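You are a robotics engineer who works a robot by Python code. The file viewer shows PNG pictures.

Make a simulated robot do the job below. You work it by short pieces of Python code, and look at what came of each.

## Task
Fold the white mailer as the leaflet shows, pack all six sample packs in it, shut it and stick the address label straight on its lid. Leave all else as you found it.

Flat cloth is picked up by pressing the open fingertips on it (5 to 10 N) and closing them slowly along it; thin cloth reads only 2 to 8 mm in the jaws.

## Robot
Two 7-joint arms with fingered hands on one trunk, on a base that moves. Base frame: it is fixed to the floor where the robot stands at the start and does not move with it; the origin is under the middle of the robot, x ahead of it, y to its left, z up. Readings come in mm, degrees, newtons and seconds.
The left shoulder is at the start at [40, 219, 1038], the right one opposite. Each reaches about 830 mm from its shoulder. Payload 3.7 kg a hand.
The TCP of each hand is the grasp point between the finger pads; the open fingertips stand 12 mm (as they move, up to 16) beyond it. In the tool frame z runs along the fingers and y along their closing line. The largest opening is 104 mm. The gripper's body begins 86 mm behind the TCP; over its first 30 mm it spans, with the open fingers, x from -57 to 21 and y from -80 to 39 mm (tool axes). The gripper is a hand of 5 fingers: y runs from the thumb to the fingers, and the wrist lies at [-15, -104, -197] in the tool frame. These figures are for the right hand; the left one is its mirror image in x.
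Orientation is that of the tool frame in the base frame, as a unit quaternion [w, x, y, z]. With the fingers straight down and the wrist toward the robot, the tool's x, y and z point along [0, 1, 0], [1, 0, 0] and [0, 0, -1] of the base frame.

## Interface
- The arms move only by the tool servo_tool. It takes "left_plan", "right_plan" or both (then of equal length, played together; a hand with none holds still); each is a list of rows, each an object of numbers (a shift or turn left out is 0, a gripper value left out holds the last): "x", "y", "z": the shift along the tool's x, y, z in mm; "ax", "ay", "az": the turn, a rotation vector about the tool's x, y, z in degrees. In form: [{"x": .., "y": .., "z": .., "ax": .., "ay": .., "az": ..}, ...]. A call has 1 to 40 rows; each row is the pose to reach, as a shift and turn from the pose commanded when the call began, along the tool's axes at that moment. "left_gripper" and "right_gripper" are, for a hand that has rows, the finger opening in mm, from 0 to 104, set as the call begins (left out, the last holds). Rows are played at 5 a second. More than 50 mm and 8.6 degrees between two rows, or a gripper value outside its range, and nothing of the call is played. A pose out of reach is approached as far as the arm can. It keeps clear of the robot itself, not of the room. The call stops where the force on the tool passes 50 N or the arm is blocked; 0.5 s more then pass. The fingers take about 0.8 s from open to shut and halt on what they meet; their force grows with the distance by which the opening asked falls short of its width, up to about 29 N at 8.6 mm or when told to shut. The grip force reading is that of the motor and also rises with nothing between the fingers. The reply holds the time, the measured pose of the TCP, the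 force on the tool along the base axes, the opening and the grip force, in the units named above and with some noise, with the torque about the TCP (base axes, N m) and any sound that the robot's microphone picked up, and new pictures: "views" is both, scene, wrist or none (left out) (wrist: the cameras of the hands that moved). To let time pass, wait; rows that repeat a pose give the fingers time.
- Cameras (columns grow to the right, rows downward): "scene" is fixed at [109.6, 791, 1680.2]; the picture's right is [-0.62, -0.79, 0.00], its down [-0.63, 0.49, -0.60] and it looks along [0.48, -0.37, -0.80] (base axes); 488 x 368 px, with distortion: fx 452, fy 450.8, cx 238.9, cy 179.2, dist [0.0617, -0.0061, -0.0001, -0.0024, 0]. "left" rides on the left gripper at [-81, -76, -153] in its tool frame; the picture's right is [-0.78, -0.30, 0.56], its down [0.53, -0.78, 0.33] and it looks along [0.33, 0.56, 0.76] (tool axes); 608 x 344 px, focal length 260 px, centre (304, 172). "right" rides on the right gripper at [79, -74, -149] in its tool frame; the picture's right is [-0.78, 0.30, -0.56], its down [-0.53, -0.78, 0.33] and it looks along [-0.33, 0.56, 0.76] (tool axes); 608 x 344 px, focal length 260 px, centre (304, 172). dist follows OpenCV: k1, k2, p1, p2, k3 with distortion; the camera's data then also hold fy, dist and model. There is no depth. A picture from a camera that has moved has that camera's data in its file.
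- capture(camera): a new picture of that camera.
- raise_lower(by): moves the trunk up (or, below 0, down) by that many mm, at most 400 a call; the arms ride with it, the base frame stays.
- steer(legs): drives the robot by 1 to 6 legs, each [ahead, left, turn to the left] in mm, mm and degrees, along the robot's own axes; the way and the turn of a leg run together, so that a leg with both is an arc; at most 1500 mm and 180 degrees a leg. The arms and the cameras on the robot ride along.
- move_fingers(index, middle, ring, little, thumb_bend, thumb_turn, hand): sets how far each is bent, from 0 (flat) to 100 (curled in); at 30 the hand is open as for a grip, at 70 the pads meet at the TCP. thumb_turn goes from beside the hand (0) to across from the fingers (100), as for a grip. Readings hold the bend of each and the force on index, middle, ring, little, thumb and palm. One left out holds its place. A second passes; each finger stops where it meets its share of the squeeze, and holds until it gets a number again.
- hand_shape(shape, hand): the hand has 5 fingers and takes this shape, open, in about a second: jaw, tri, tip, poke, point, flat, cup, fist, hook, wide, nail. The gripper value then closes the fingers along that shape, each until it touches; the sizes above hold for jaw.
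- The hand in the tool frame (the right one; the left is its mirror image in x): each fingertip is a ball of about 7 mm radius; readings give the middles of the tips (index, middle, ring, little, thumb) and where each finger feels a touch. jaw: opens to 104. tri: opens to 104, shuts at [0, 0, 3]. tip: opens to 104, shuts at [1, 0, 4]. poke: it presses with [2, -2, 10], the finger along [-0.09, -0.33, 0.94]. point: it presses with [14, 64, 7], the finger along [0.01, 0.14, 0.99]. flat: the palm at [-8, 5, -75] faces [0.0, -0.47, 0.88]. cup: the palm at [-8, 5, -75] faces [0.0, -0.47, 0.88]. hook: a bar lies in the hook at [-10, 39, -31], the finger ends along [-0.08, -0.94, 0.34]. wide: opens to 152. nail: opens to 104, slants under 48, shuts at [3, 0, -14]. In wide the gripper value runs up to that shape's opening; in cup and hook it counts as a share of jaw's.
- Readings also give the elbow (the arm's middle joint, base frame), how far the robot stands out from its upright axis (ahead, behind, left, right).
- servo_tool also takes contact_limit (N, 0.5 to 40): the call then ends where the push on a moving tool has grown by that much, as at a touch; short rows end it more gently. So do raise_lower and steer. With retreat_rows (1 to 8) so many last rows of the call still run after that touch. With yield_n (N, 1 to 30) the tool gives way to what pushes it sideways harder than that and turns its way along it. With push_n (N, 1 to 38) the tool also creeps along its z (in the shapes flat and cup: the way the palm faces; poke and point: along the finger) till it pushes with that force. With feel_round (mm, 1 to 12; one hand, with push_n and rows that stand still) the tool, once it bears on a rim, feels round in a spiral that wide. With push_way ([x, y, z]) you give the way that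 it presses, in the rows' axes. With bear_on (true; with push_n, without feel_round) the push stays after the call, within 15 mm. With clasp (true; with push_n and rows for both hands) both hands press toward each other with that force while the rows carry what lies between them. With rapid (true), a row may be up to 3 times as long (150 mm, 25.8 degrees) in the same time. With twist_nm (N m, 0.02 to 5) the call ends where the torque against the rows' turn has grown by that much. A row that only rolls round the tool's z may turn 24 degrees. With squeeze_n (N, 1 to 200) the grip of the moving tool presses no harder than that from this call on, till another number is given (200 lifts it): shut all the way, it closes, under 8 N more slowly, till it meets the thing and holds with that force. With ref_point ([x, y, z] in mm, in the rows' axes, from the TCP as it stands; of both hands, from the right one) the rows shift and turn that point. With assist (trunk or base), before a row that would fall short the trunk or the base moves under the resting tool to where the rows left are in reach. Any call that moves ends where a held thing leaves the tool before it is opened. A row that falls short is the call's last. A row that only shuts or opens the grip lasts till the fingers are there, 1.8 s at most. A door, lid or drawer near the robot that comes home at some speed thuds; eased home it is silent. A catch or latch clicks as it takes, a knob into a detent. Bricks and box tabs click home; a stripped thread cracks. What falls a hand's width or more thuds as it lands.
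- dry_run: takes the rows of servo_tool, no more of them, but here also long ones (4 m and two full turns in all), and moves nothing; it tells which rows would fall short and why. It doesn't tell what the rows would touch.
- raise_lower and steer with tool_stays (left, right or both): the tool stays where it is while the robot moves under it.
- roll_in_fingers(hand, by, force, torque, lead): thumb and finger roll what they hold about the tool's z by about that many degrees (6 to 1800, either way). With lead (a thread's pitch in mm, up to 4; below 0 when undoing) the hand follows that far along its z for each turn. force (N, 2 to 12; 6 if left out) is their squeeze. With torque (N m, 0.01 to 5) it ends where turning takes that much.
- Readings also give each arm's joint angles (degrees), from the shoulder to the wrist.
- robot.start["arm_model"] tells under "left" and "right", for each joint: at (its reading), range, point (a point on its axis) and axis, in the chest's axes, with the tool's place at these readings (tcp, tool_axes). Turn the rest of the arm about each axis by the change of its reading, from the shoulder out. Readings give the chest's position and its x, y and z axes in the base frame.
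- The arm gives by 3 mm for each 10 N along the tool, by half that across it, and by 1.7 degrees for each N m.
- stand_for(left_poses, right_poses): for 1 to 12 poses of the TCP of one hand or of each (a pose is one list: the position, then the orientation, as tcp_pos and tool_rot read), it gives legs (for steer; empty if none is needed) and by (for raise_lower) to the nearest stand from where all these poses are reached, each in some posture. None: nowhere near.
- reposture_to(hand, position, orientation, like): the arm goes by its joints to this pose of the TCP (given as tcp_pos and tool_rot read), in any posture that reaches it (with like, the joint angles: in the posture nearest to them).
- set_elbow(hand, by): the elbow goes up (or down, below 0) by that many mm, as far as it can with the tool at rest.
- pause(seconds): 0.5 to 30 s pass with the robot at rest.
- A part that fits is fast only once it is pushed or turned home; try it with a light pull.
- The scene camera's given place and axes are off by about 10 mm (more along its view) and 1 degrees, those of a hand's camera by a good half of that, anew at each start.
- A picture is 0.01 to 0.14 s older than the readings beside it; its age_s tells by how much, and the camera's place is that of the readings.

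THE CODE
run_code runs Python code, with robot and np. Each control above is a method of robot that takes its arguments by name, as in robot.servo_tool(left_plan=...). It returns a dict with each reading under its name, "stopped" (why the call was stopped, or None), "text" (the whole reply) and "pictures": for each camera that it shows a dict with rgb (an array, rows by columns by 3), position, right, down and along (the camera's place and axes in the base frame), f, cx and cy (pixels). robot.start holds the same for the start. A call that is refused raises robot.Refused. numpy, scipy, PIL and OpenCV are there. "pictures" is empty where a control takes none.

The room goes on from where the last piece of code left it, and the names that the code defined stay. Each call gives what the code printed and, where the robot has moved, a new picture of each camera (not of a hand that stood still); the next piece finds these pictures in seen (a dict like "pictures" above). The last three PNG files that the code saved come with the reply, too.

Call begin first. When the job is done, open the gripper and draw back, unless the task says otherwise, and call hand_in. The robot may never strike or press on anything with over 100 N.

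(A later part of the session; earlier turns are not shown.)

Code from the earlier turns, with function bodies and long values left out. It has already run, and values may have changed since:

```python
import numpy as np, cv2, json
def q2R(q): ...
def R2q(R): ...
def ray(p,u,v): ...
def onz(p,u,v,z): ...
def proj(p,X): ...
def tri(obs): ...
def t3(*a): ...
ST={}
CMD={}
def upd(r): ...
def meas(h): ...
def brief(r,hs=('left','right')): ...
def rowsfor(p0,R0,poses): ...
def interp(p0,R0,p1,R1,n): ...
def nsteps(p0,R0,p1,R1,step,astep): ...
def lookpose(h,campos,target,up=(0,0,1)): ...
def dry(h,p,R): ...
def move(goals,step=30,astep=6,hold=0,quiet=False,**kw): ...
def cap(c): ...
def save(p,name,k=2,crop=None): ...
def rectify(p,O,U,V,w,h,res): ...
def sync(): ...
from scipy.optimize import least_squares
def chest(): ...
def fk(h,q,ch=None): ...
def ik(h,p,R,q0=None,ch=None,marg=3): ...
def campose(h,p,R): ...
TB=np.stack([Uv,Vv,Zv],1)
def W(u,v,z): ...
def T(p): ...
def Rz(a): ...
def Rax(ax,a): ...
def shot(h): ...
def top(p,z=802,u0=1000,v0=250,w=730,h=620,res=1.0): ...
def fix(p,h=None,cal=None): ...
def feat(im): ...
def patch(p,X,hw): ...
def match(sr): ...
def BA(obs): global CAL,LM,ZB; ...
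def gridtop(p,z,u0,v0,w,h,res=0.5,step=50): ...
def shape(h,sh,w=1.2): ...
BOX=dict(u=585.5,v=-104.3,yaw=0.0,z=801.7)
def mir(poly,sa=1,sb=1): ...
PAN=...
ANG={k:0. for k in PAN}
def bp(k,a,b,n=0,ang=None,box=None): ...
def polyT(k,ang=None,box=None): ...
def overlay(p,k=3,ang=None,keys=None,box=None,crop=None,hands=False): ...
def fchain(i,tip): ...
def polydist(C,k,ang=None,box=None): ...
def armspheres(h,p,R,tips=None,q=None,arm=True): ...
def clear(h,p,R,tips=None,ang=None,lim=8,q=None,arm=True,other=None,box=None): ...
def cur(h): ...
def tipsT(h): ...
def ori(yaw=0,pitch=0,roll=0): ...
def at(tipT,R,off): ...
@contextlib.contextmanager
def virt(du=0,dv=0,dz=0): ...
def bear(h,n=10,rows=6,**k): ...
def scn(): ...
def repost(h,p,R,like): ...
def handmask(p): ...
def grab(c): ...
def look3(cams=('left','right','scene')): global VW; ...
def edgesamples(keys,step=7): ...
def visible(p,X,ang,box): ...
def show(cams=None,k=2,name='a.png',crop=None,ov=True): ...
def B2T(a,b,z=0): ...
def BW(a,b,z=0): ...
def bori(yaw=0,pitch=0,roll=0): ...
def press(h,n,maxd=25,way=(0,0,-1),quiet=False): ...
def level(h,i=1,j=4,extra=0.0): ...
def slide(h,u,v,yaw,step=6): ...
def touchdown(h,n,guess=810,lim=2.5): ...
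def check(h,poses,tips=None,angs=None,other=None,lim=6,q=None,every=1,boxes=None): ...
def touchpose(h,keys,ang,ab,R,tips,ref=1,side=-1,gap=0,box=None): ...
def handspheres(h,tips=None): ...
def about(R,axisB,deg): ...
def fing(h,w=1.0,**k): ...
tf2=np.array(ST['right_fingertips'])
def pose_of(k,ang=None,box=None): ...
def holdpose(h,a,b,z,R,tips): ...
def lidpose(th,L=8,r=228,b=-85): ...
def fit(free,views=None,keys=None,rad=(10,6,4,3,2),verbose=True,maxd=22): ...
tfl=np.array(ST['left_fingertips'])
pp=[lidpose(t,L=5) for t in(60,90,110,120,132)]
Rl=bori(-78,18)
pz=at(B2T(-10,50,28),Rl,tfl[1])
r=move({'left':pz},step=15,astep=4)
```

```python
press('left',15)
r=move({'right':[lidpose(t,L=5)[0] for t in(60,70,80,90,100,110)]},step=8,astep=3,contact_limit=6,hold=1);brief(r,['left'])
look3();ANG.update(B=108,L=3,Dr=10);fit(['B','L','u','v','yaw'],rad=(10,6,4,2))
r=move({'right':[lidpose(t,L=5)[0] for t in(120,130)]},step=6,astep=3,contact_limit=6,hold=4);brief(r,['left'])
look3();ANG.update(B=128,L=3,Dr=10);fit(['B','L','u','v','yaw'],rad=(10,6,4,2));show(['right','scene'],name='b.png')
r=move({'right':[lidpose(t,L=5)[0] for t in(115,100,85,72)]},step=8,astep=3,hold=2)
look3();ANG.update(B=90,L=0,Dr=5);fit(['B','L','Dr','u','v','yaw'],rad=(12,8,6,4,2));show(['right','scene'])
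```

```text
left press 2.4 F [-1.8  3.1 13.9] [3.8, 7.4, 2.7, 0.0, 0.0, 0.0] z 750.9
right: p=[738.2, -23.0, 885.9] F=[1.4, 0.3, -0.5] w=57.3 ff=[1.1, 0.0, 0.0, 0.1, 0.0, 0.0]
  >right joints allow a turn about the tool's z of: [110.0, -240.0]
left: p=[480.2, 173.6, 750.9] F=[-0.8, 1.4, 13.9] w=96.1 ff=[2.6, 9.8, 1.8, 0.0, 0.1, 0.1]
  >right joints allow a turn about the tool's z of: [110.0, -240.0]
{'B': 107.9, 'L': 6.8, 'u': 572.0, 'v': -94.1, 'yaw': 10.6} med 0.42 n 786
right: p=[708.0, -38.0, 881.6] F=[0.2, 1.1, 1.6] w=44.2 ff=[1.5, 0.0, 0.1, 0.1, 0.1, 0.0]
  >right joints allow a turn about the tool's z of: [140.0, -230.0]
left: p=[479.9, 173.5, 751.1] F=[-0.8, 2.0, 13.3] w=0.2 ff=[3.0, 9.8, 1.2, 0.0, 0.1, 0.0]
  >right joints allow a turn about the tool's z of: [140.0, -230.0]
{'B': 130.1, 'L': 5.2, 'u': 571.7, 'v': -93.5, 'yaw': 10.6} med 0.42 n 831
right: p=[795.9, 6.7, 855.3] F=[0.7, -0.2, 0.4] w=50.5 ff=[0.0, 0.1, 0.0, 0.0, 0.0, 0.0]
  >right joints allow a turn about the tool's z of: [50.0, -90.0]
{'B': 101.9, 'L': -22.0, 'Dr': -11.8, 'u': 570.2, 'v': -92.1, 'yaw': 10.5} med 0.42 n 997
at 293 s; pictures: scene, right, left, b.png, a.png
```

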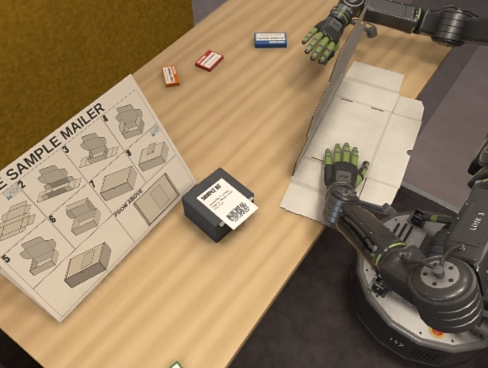

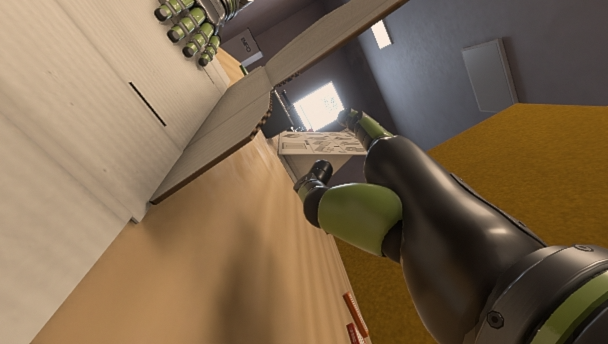

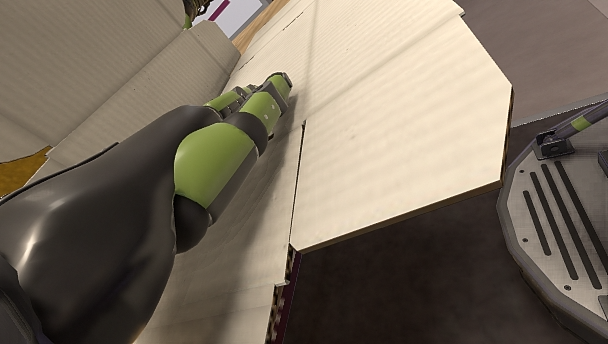

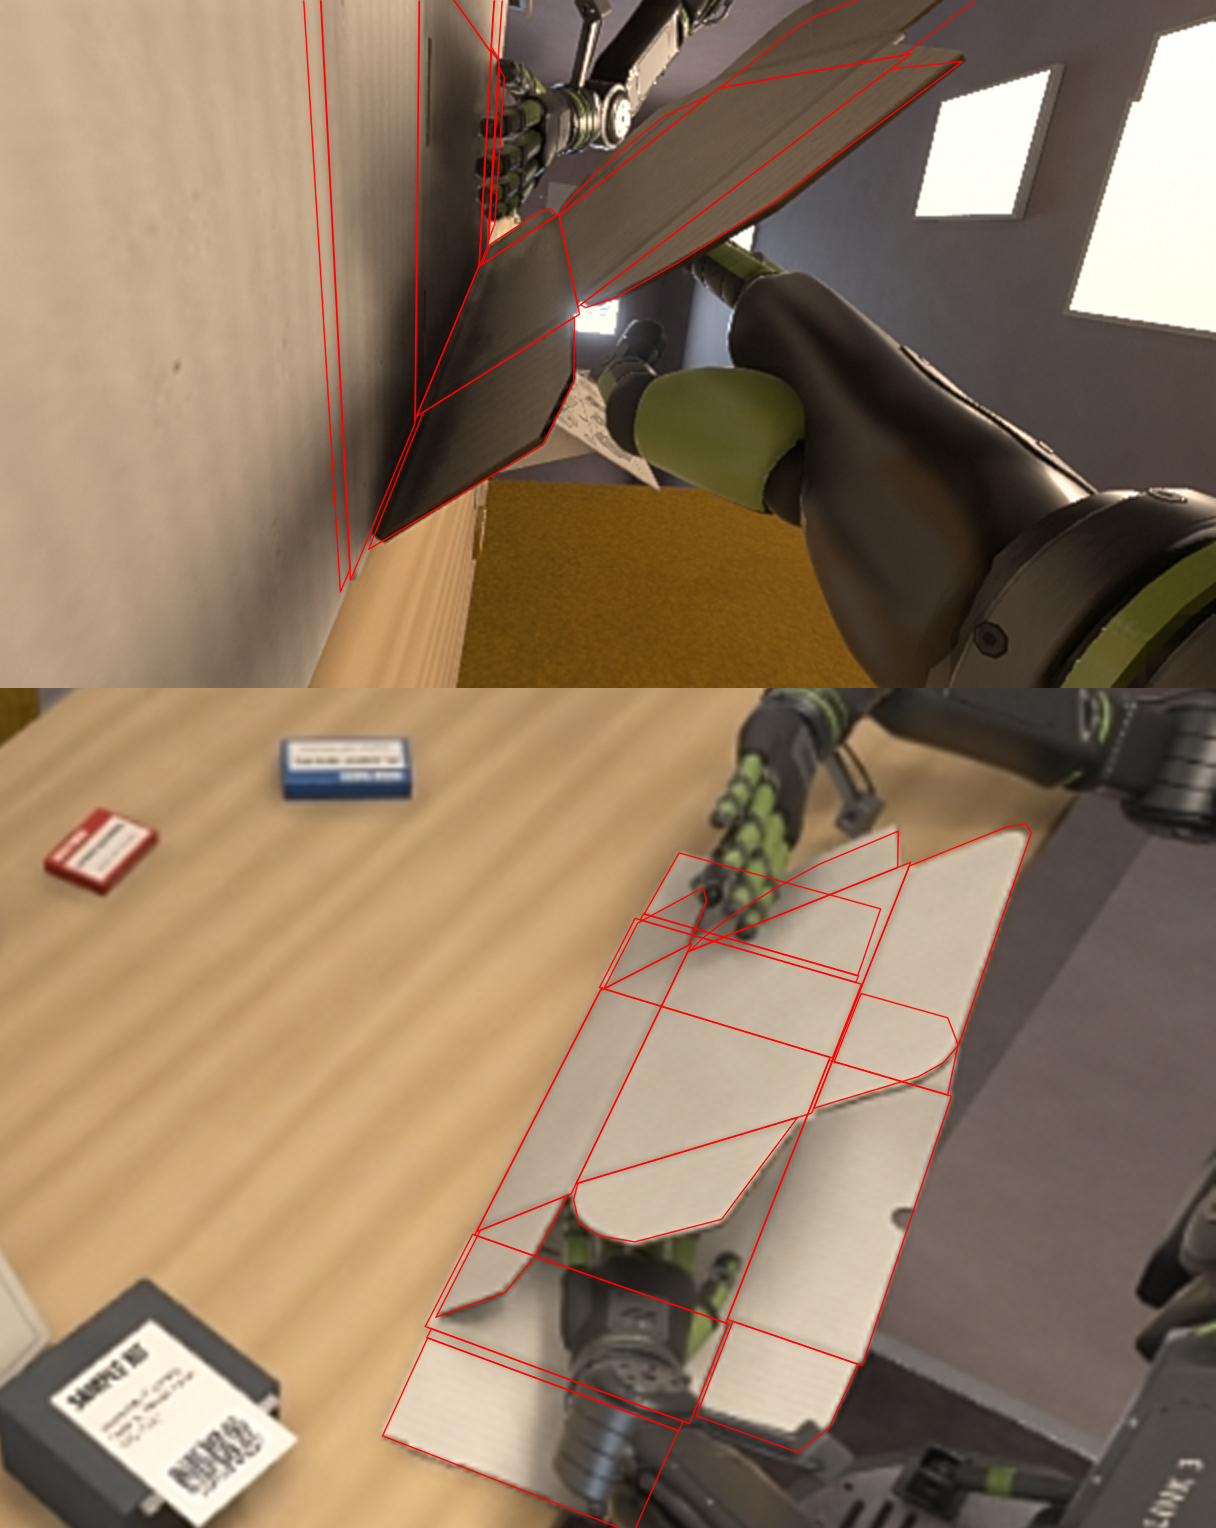

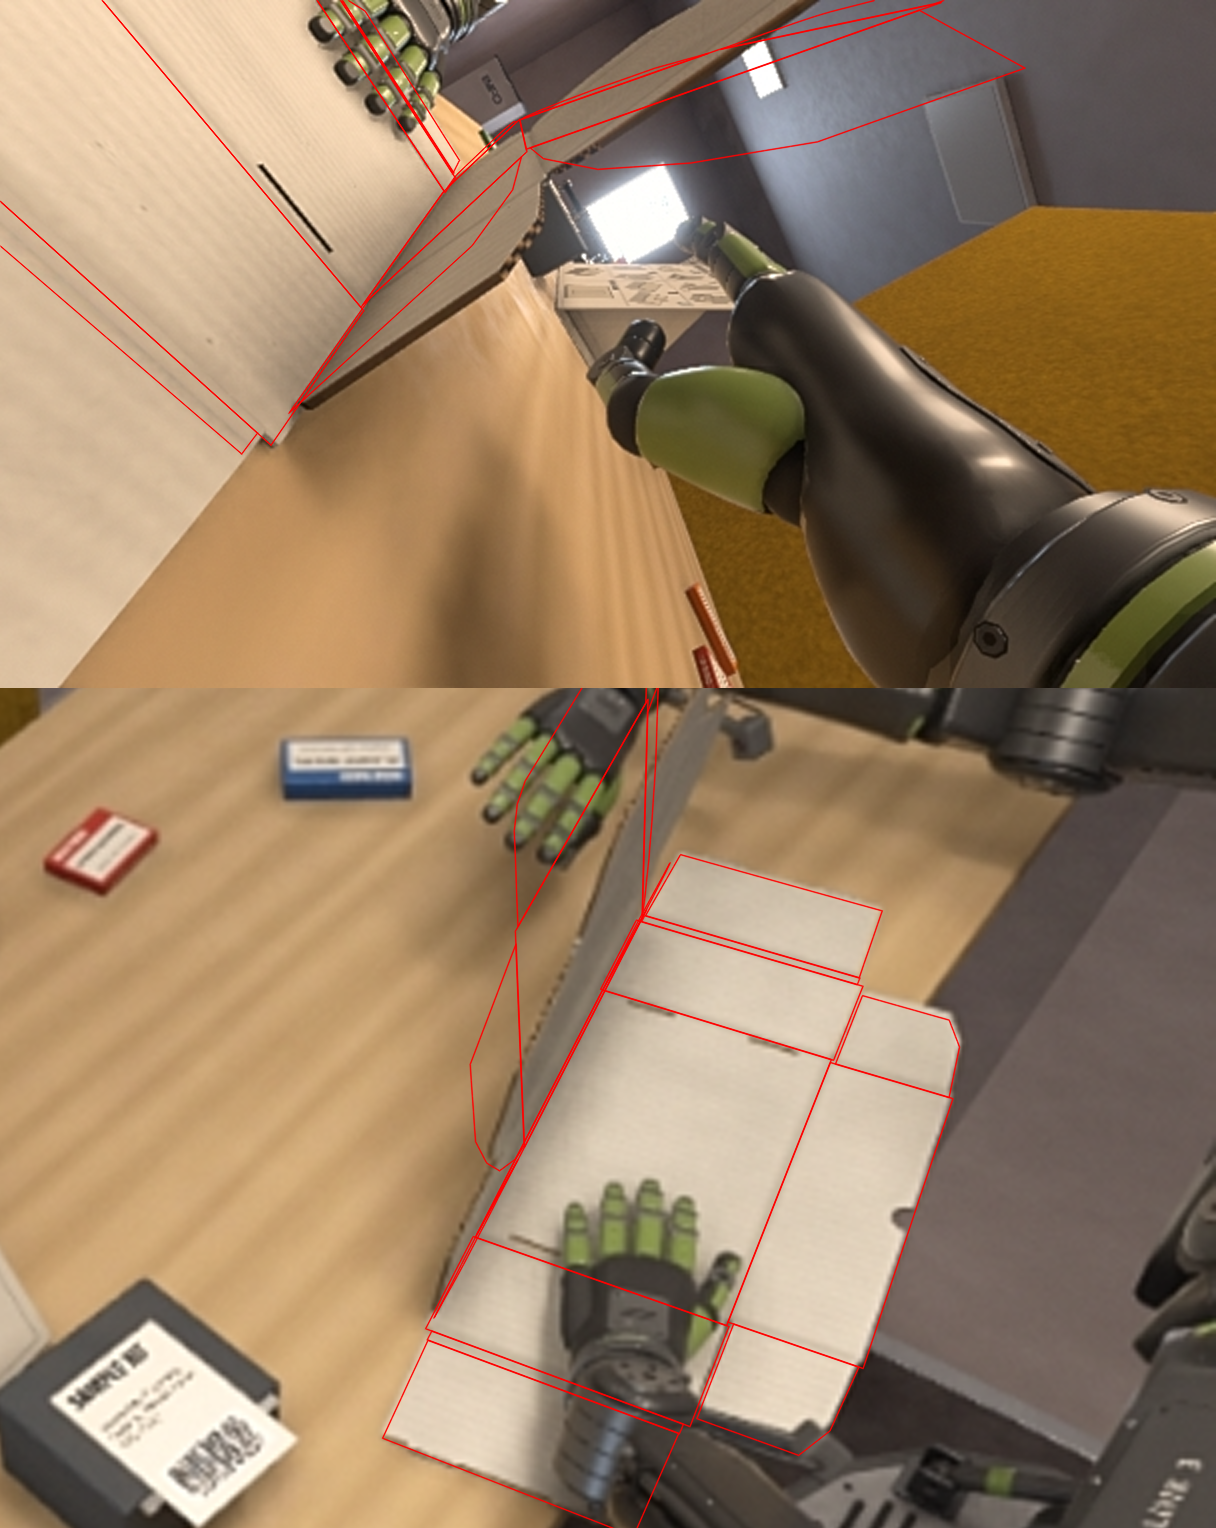

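```python
def desc(k):
    out=[k]
    for c in PAN:
        if PAN[c][0]==k: out+=desc(c)
    return out
def score(keys,ang,views=None,box=None):
    views=views or list(VW.values());ES=edgesamples(keys,6);tot=0
    X=[];D=[]
    for k in keys:
        R,t=pose_of(k,ang,box);e=[x for x in ES if x[0]==k]
        X.append(np.array([[*x[1],0] for x in e])@R.T+t);D.append(np.array([[*x[2],0] for x in e])@R.T)
    X=np.concatenate(X);D=np.concatenate(D)
    for p in views:
        if 'g' not in p: p['g']=cv2.GaussianBlur(p['rgb'].astype(np.float32),(0,0),1.2)
        g=p['g'];H,Wd=g.shape[:2];Xw=X@TB.T;uv=proj(p,Xw);d=proj(p,(X+D)@TB.T)-uv;ln=np.linalg.norm(d,axis=1)+1e-9;d/=ln[:,None];n=np.c_[-d[:,1],d[:,0]]
        ok=((Xw-p['position'])@p['along']>30)&(uv[:,0]>3)&(uv[:,0]<Wd-4)&(uv[:,1]>3)&(uv[:,1]<H-4)&visible(p,X,ang,box or BOX)
        idx=np.where(ok)[0];idx=idx[p['mask'][uv[idx,1].astype(int),uv[idx,0].astype(int)]==0]
        if len(idx)==0: continue
        P=uv[idx,None]+np.array([-1.5,1.5])[None,:,None]*n[idx,None]
        val=cv2.remap(g,P[...,0].astype(np.float32),P[...,1].astype(np.float32),cv2.INTER_LINEAR)
        gr=np.abs(val[:,1]-val[:,0])@np.array([.25,.25,.5])
        tot+=((np.minimum(gr,20)-5)*np.minimum(ln[idx],1.2)).sum()
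    return tot
def scan(k,lo,hi,step=1.5,keys=None,views=None):
    keys=keys or desc(k);a=np.arange(lo,hi+.1,step);sc=np.array([score(keys,{k:x},views) for x in a])
    j=sc.argmax();ANG[k]=float(a[j])
    pk=[i for i in range(1,len(a)-1) if sc[i]>=sc[i-1] and sc[i]>=sc[i+1]];pk.sort(key=lambda i:-sc[i])
    print(k,'->',a[j],[(float(a[i]),int(sc[i])) for i in pk[:3]])
p,R=CMD['right']
r=move({'right':[(p+BW(0,-150,40)-BW(0,0,0),R),(BW(0,-330,160),bori(50,10))]},step=25,astep=5,quiet=True);print(r.get('stopped'))
look3();BOX.update(u=572,v=-94,yaw=10.5);ANG.update(L=0,Dr=4)
scan('B',80,110);fit(['B','L','Dr','Dl','u','v','yaw'],rad=(3,2));show(['right','scene'])
```

```text
None
B -> 95.0 [(95.0, 2059), (101.0, 1980), (105.5, 1737)]
{'B': 96.0, 'L': -0.8, 'Dr': 4.4, 'Dl': -0.9, 'u': 571.3, 'v': -94.2, 'yaw': 10.7} med 0.44 n 1186
at 298 s; pictures: scene, right, a.png
```

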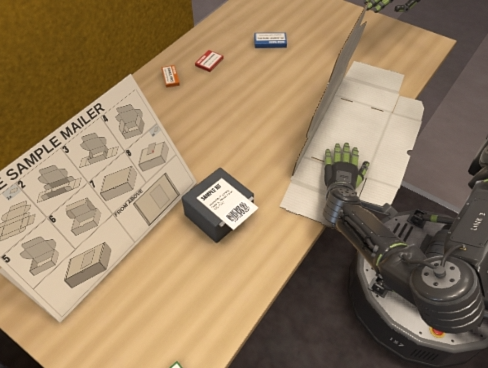

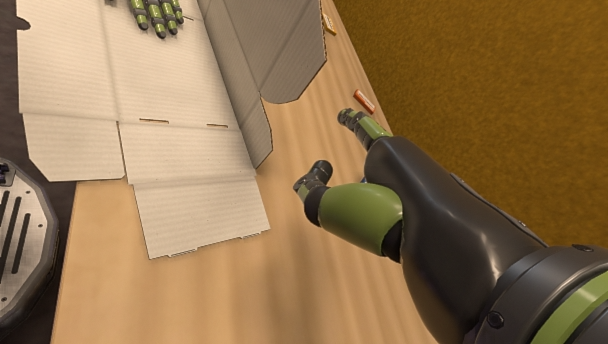

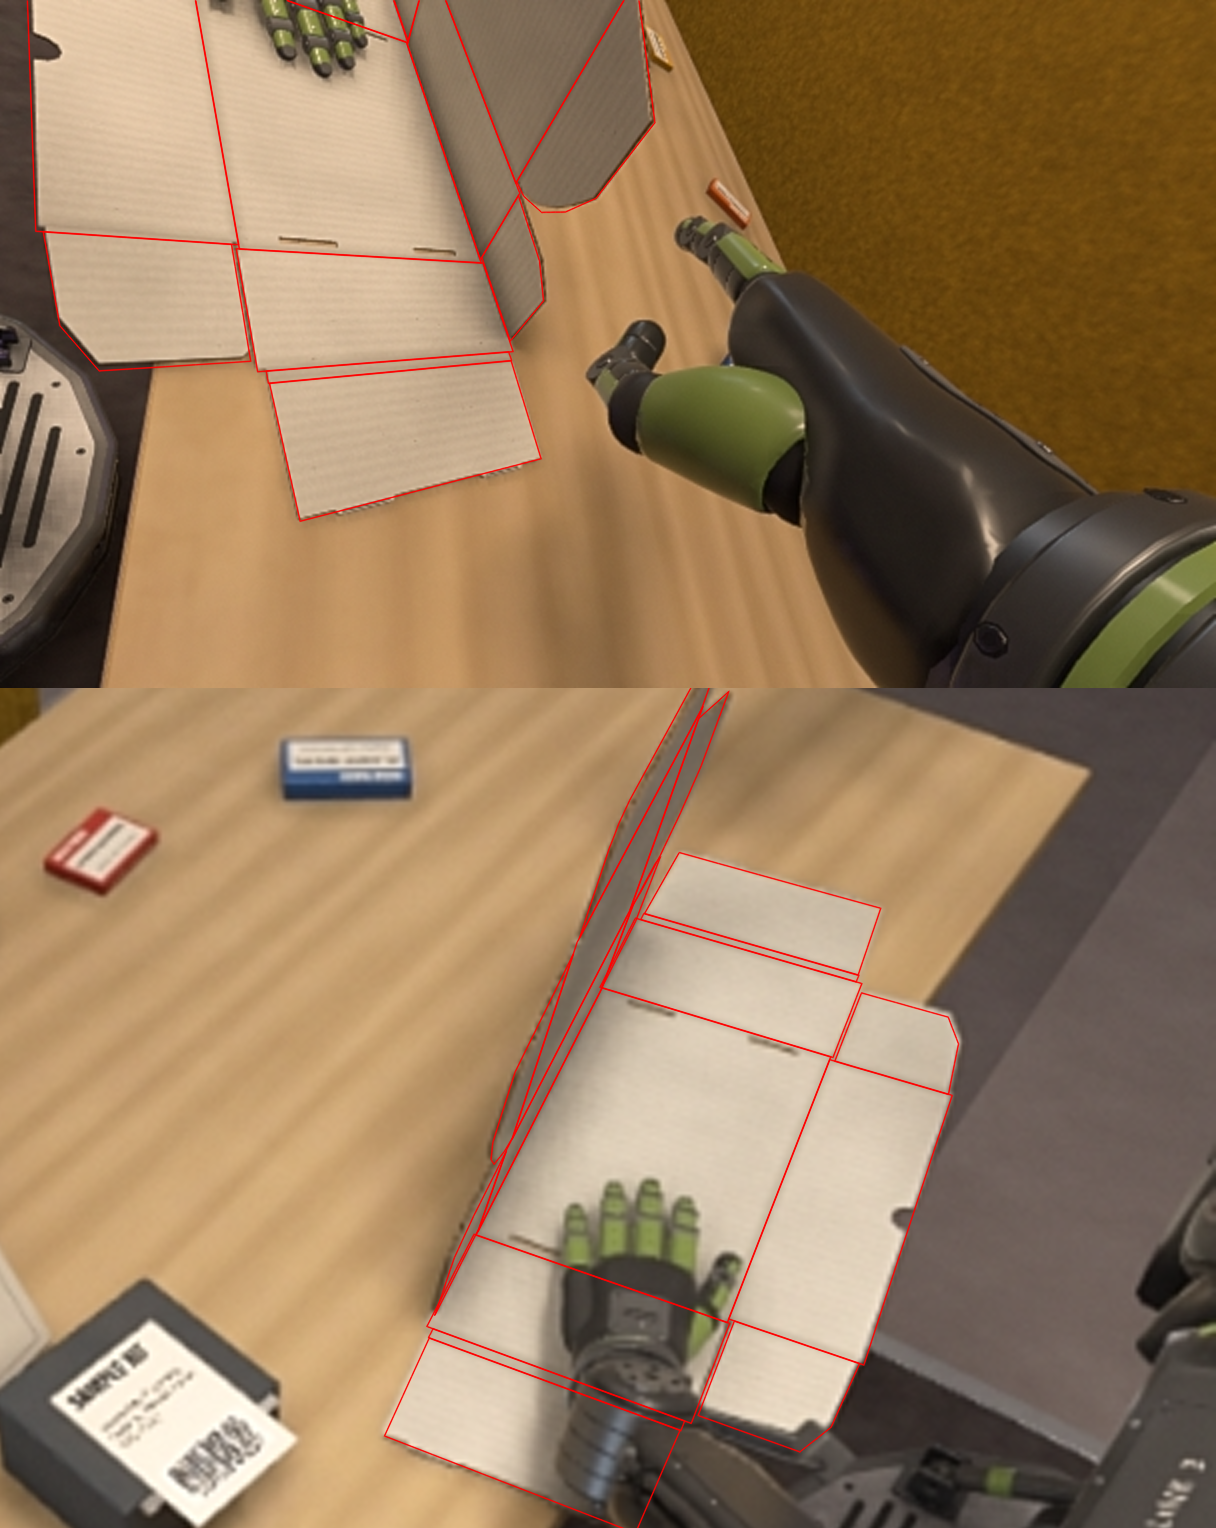

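```python
p,R=CMD['left']
r=move({'left':[(p+[0,0,30],R),(BW(-90,130,140),bori(-75,0))]},step=12,astep=4,quiet=True);print(r.get('stopped'),ST['left_joint angles'])
shape('left','wide',0.5);shape('right','flat',0.5)
r=upd(robot.steer(legs=[[-130,0,0]]));sync()
r=upd(robot.raise_lower(by=60));sync();print(T(chest()[0]))
tf=np.array(ST['right_fingertips']);tw=np.array(ST['left_fingertips'])
Rh=about(bori(-88,1),[0,-1,0],6)
wpL=[holdpose('left',-8,10,80,Rh,tw),holdpose('left',-8,10,8,Rh,tw)]
q=check('left',wpL,tw,[{},{'F':130}],lim=25);oth=armspheres('left',*wpL[1],tw,q)
def Fpose(th):
    Rf=bori(30,np.interp(th,[0,60,130],[8,8,0]))
    return touchpose('right',['F','EFr'],{'F':th},(-81.5-np.interp(th,[0,40],[52,60]),-45),Rf,tf,ref=2)
ths=[0,20,40,60,80,100,115,128]
pp=[Fpose(t) for t in ths];print([x[1:] for x in pp])
p0,R0=pp[0][0]
pre=[(p0+BW(-55,-20,140)-BW(0,0,0),R0),(p0+BW(-55,-20,-8)-BW(0,0,0),R0),(p0-[0,0,8],R0)]
check('right',pre+[x[0] for x in pp],tf,[{}]*3+[{'F':t} for t in ths],other=oth,lim=12);
```

```text
None [43.2, 85.9, -14.9, 140.6, 115.6, -73.7, -8.1]
[  56.1 -208.5 1099.1]
l 0 [557.9 -87.3 867.2] [ 56  38 -47  97  81 -76 -35]  {}
l 1 [557.9 -87.3 795.2] [ 49  37 -49  93  78 -69 -41]  {'base': (-0.7, 'thumb3'), 'F': (-13.5, 'thumb1'), 'table': (1.8, 'thumb3')}
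[(np.float64(42.5), 'little1'), (np.float64(24.3), 'little2'), (np.float64(13.2), 'little2'), (np.float64(7.8), 'ring3'), (np.float64(7.8), 'ring3'), (np.float64(7.8), 'ring3'), (np.float64(7.8), 'ring3'), (np.float64(7.8), 'ring3')]
r 0 [ 306.  -228.   862.5] [ 118   13 -125  141   42  -54  108] SHORT 49 9 {}
r 1 [ 306.  -228.   714.5] [  83   14 -144  138   -6  -77  116]  {}
r 2 [ 356.3 -198.2  714.5] [  87   13 -139  129    1  -67  116]  {'F': (8.5, 'little1')}
r 3 [ 356.3 -198.2  722.5] [  89   13 -139  131    2  -67  115]  {'F': (0.0, 'little1')}
r 4 [ 347.5 -199.8  761.3] [  94   13 -136  137    7  -69  115]  {'F': (0.0, 'little2')}
r 5 [ 353.9 -198.6  793.5] [ 100   15 -133  140   13  -67  114]  {'F': (0.1, 'little2')}
r 6 [ 371.3 -195.3  813.1] [ 105   16 -131  139   18  -62  112]  {'F': (-0.0, 'ring3')}
r 7 [ 388.6 -192.8  826.5] [ 110   16 -130  136   26  -56  109]  {'F': (-0.0, 'ring3')}
r 8 [ 408.1 -189.7  833. ] [ 113   15 -130  131   33  -49  105]  {'F': (0.0, 'ring3')}
r 9 [ 422.8 -187.4  833.1] [ 115   14 -131  128   37  -44  102]  {'F': (0.0, 'ring3')}
r 10 [ 434.6 -185.5  830. ] [ 116   13 -132  124   41  -41  100]  {'F': (-0.0, 'ring3'), 'other': (12.8, 'ring3', 'index1')}
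at 308 s; pictures: scene, right, left
```

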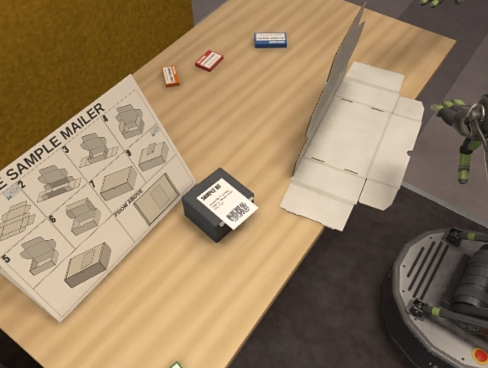

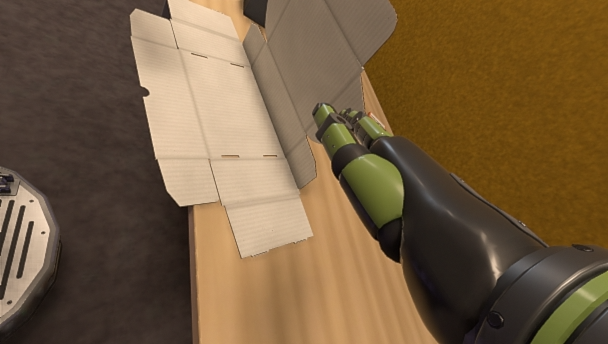

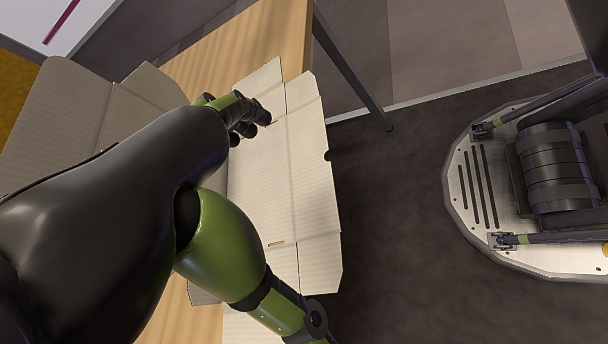

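```python
r=upd(robot.steer(legs=[[-70,0,0]]));sync()
look3();fit(['B','L','F','u','v','yaw'],rad=(4,3,2))
Rh=about(bori(-88,1),[0,-1,0],3)
wpL=[holdpose('left',10,15,80,Rh,tw),holdpose('left',10,15,8,Rh,tw)]
q=check('left',wpL,tw,[{},{'F':128}],lim=25);oth=armspheres('left',*wpL[1],tw,q)
pp=[Fpose(t) for t in ths]
p0,R0=pp[0][0]
pre=[(p0+BW(-45,-120,150)-BW(0,0,0),R0),(p0+BW(-45,-60,-8)-BW(0,0,0),R0),(p0-[0,0,8],R0)]
check('right',pre+[x[0] for x in pp],tf,[{}]*3+[{'F':t} for t in ths],other=oth,lim=12);
print(robot.dry_run(right_plan=rowsfor(*CMD['right'],pre+[x[0] for x in pp]))['text'][:300])
```

```text
{'B': 102.9, 'L': -11.5, 'F': 3.0, 'u': 571.2, 'v': -93.0, 'yaw': 10.6} med 0.44 n 1563
l 0 [573.8 -78.  867.4] [ 66  26 -48  66  84 -79 -51]  {'B': (20.4, 'ring3'), 'L': (2.9, 'little3'), 'T': (1.2, 'fore'), 'Dl': (9.4, 'fore')}
l 1 [573.8 -78.  795.4] [ 60  25 -49  62  83 -73 -57]  {'base': (-0.3, 'thumb3'), 'F': (6.6, 'thumb1'), 'B': (5.3, 'palm'), 'L': (2.1, 'fore'), 'T': (20.8, 'fore'), 'Dl': (1.6, 'fore'), 'Sl': (21.6, 'thumb3'), 'table': (2.2, 'thumb3')}
r 0 [ 333.9 -323.   872.5] [ 56  61 -65 141  52 -62  39] SHORT 12 2 {}
r 1 [ 322.9 -264.   714.5] [ 34  47 -77 129  11 -56  47]  {}
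r 2 [ 356.1 -196.7  714.5] [ 38  32 -77 119  13 -62  46]  {}
r 3 [ 356.1 -196.7  722.5] [ 39  32 -77 120  14 -63  46]  {'F': (0.0, 'little1')}
r 4 [ 347.3 -198.4  761.3] [ 42  33 -75 127  18 -69  47]  {'F': (0.0, 'little2')}
r 5 [ 353.7 -197.2  793.5] [ 46  32 -73 129  23 -74  47]  {'F': (0.1, 'little2')}
r 6 [ 371.1 -193.9  813.1] [ 49  30 -71 127  28 -74  45]  {'F': (-0.0, 'ring3')}
r 7 [ 388.4 -191.4  826.5] [ 53  28 -69 123  34 -76  43]  {'F': (-0.0, 'ring3')}
r 8 [ 407.9 -188.4  833. ] [ 56  26 -68 118  38 -77  40]  {'F': (-0.0, 'ring3')}
r 9 [ 422.6 -186.1  833.1] [ 57  25 -68 114  41 -77  38]  {'F': (0.0, 'ring3')}
r 10 [ 434.4 -184.2  830. ] [ 58  23 -68 110  43 -77  36]  {'F': (-0.0, 'ring3')}
right hand would fall short: row 1 (row 1: joint 4 at its end (1 is at the shoulder); short by 11.0 mm and 1.0 degrees; another posture of the arm reaches the last pose; with assist the robot looks for a place from which the rows are in reach)
right fingertips at the last pose, as now bent (base fra
at 310 s; pictures: scene, right, left
```

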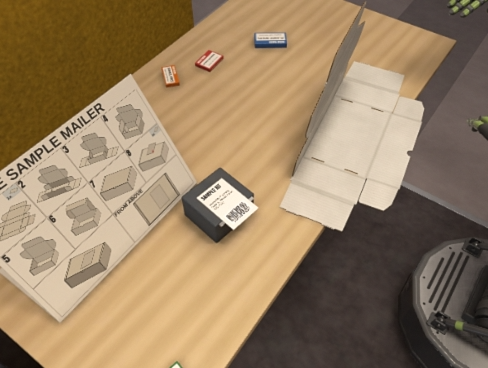

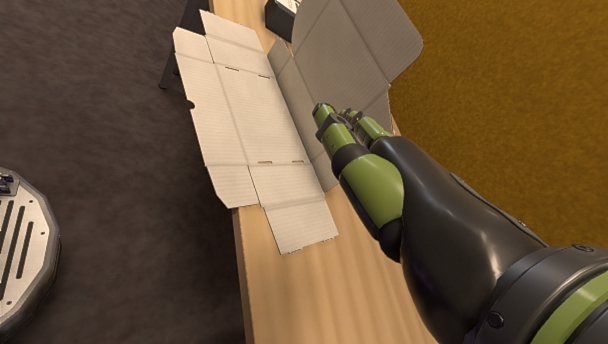

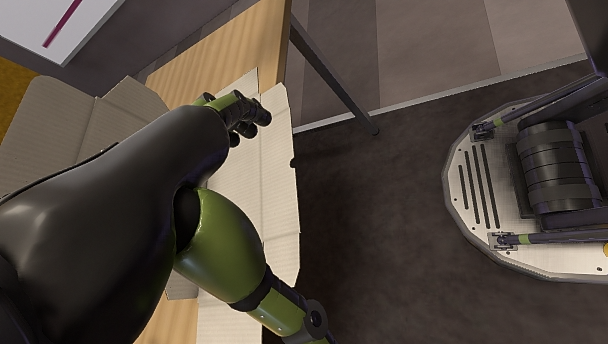

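```python
ANG.update(B=96,L=-1,F=1)
wpL=[holdpose('left',-60,15,110,Rh,tw),holdpose('left',-30,15,28,Rh,tw),holdpose('left',8,15,22,Rh,tw)]
r=move({'left':wpL[:2]},step=20,quiet=True);r=move({'left':wpL[2]},step=6,contact_limit=3)
touchdown('left',8);level('left',extra=0.5);press('left',20)
pre=[(p0+BW(-25,-150,150)-BW(0,0,0),R0),(p0+BW(-45,-90,20)-BW(0,0,0),R0),(p0+BW(-45,-60,-8)-BW(0,0,0),R0),(p0-[0,0,8],R0)]
path=[];a=CMD['right']
for g in pre: path+=interp(*a,*g,4);a=g
print([clear('right',*g,tf,lim=8,arm=False) for g in path])
print(robot.dry_run(right_plan=rowsfor(*CMD['right'],pre))['text'][:200])
```

```text
left: p=[571.5, 83.7, 809.5] F=[-0.7, 0.3, -0.4] w=151.6 ff=[0.0, 0.0, 0.0, 0.0, 0.0, 0.0]
  >left joints allow a turn about the tool's z of: [40.0, -140.0]
touch True [810.6 809.5 814.6 836.1 809.5]
left press 4.4 F [-0.4  0.9  7.6] [0.1, 2.5, 0.0, 0.0, 5.2, 0.0] z 795.7
level -0.1 [-1.2  1.1  8.5] [0.0, 3.7, 0.1, 0.1, 3.7, 0.1] [811.9 810.9 816.  837.5 809.9]
left press 7.2 F [-1.4  1.  17.2] [0.3, 7.1, 0.1, 0.1, 9.1, 0.1] z 793.1
[{}, {}, {}, {}, {}, {}, {'F': (6.6, 'middle3')}, {}, {}, {}, {}, {}, {}, {}, {}, {}]
every row is in reach
right fingertips at the last pose, as now bent (base frame): [[439.0, -6.0, 754.0], [464.0, -10.0, 749.0], [477.0, -30.0, 753.0], [483.0, -61.0, 763.0], [392.0, -27.0, 770.0]]
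at 324 s; pictures: scene, left
```

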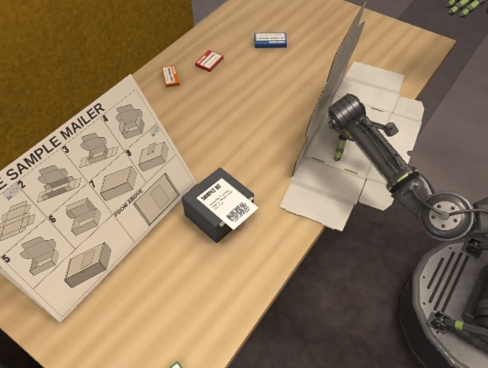

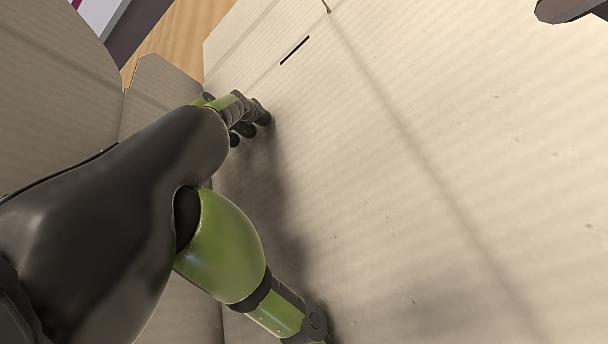

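```python
press('left',27)
r=move({'right':pre},step=20,astep=4);print(ST['right_joint angles'])
r=move({'right':[Fpose(t)[0] for t in(0,10,20,30,40)]},step=6,contact_limit=9,hold=2);brief(r,['left'])
if not r.get('stopped') and ST['left_tcp_pos'][2]<796:
    r=move({'right':[Fpose(t)[0] for t in(50,60,70,80)]},step=6,contact_limit=9,hold=2);brief(r,['left'])
look3();ANG['F']=76;fit(['F','u','v','yaw'],rad=(10,6,3,2));show(['right','scene'])
```

```text
left press 5.8 F [-0.3  2.2 25.2] [0.7, 9.7, 0.0, 0.0, 14.2, 0.0] z 792.6
right: p=[398.6, -90.3, 714.7] F=[-0.6, 0.4, -0.6] w=95.9 ff=[0.1, 0.1, 0.0, 0.0, 0.1, 0.0]
  >right joints allow a turn about the tool's z of: [90.0, -230.0]
[37.3, 32.3, -76.0, 119.6, 13.5, -61.6, 45.5]
right: p=[394.2, -89.5, 792.3] F=[-0.7, -0.5, -3.8] w=95.9 ff=[0.1, 0.1, 2.2, 1.2, 0.0, 0.0]
  >right joints allow a turn about the tool's z of: [50.0, -230.0]
left: p=[572.9, 82.8, 793.9] F=[0.8, -0.8, 25.0] w=151.7 ff=[0.2, 11.0, 0.1, 0.1, 13.7, 0.0]
  >right joints allow a turn about the tool's z of: [50.0, -230.0]
right: p=[426.3, -74.0, 827.6] F=[-3.6, -2.4, -0.5] w=95.9 ff=[0.0, 0.0, 3.8, 0.1, 0.0, 0.0]
  >right joints allow a turn about the tool's z of: [50.0, -220.0]
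left: p=[572.8, 82.7, 793.9] F=[2.5, -1.3, 24.7] w=151.7 ff=[0.1, 10.6, 0.0, 0.0, 13.7, 0.0]
  >right joints allow a turn about the tool's z of: [50.0, -220.0]
{'F': 82.7, 'u': 572.6, 'v': -92.6, 'yaw': 10.3} med 0.46 n 766
at 339 s; pictures: scene, right, a.png
```

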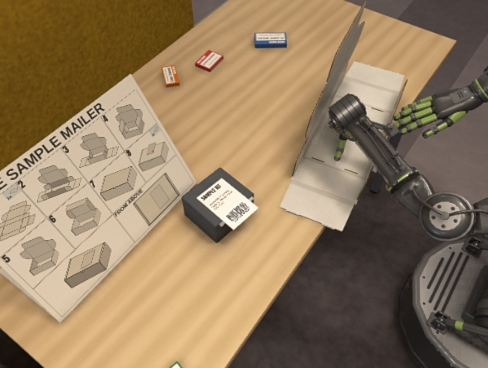

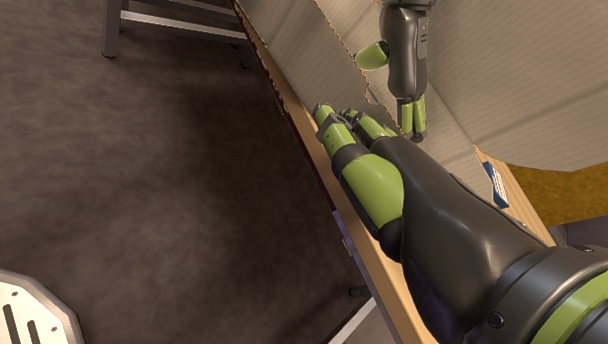

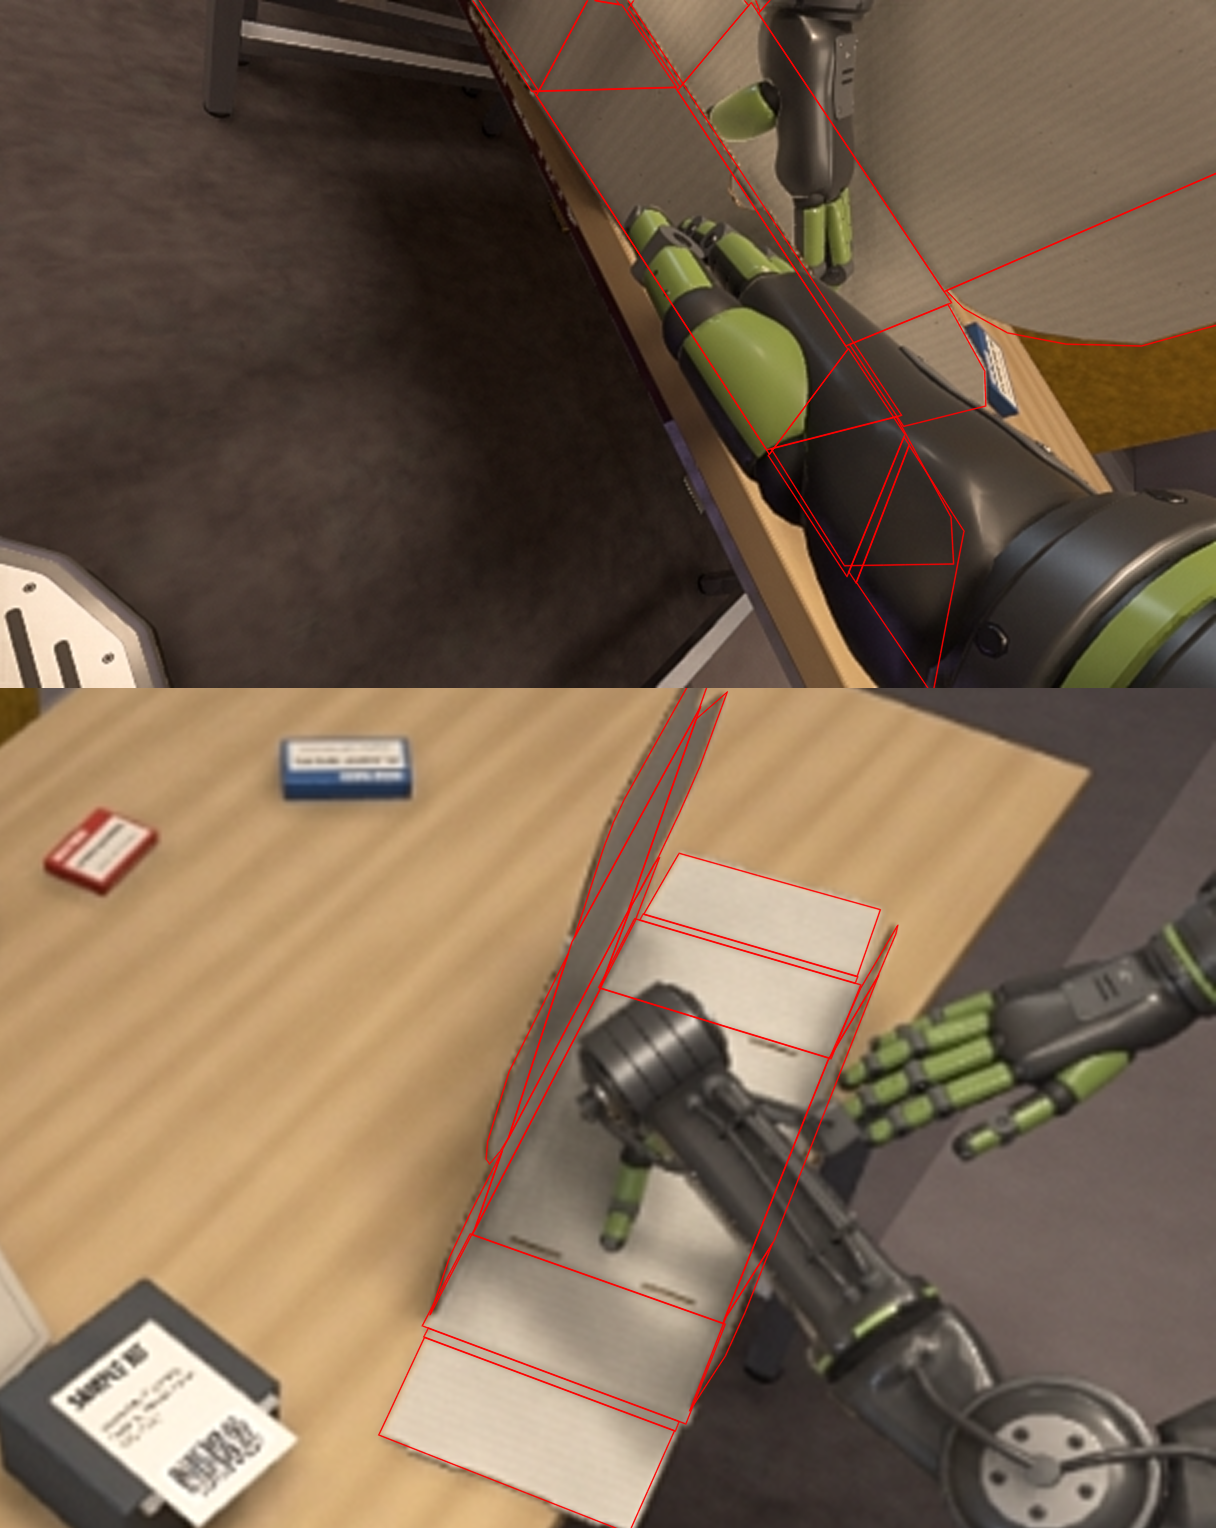

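```python
r=move({'right':[Fpose(t)[0] for t in(90,100,110,120,127)]},step=6,contact_limit=7,hold=3);brief(r,['left'])
look3();scan('F',110,135,1);show(['right','scene'],name='b.png')
r=move({'right':[Fpose(t)[0] for t in(110,95,80,65)]},step=8,quiet=True)
p,R=CMD['right']
r=move({'right':[(p+BW(-20,-40,60)-BW(0,0,0),R),(BW(-110,-260,200),bori(25,0,10))]},step=25,astep=5)
look3();scan('F',80,105,1);fit(['F','u','v','yaw'],rad=(3,2));show(['right','scene'])
```

```text
right: p=[467.1, -54.1, 832.9] F=[-3.7, -1.9, 0.0] w=95.9 ff=[0.1, 0.4, 5.1, 0.0, 0.0, 0.0]
  >right joints allow a turn about the tool's z of: [140.0, -190.0]
left: p=[572.5, 81.5, 795.1] F=[1.3, -0.4, 24.9] w=151.5 ff=[0.0, 12.5, 0.0, 0.1, 12.1, 0.0]
  >right joints allow a turn about the tool's z of: [140.0, -190.0]
F -> 120.0 [(120.0, 1051)]
right: p=[593.6, -210.7, 1000.0] F=[0.5, -0.1, -0.6] w=95.9 ff=[0.0, 0.0, 0.0, 0.0, 0.0, 0.1]
  >right joints allow a turn about the tool's z of: [160.0, -90.0]
F -> 87.0 [(87.0, 2199), (89.0, 2050)]
{'F': 88.1, 'u': 571.6, 'v': -94.2, 'yaw': 10.5} med 0.45 n 1094
at 348 s; pictures: scene, right, b.png, a.png
```

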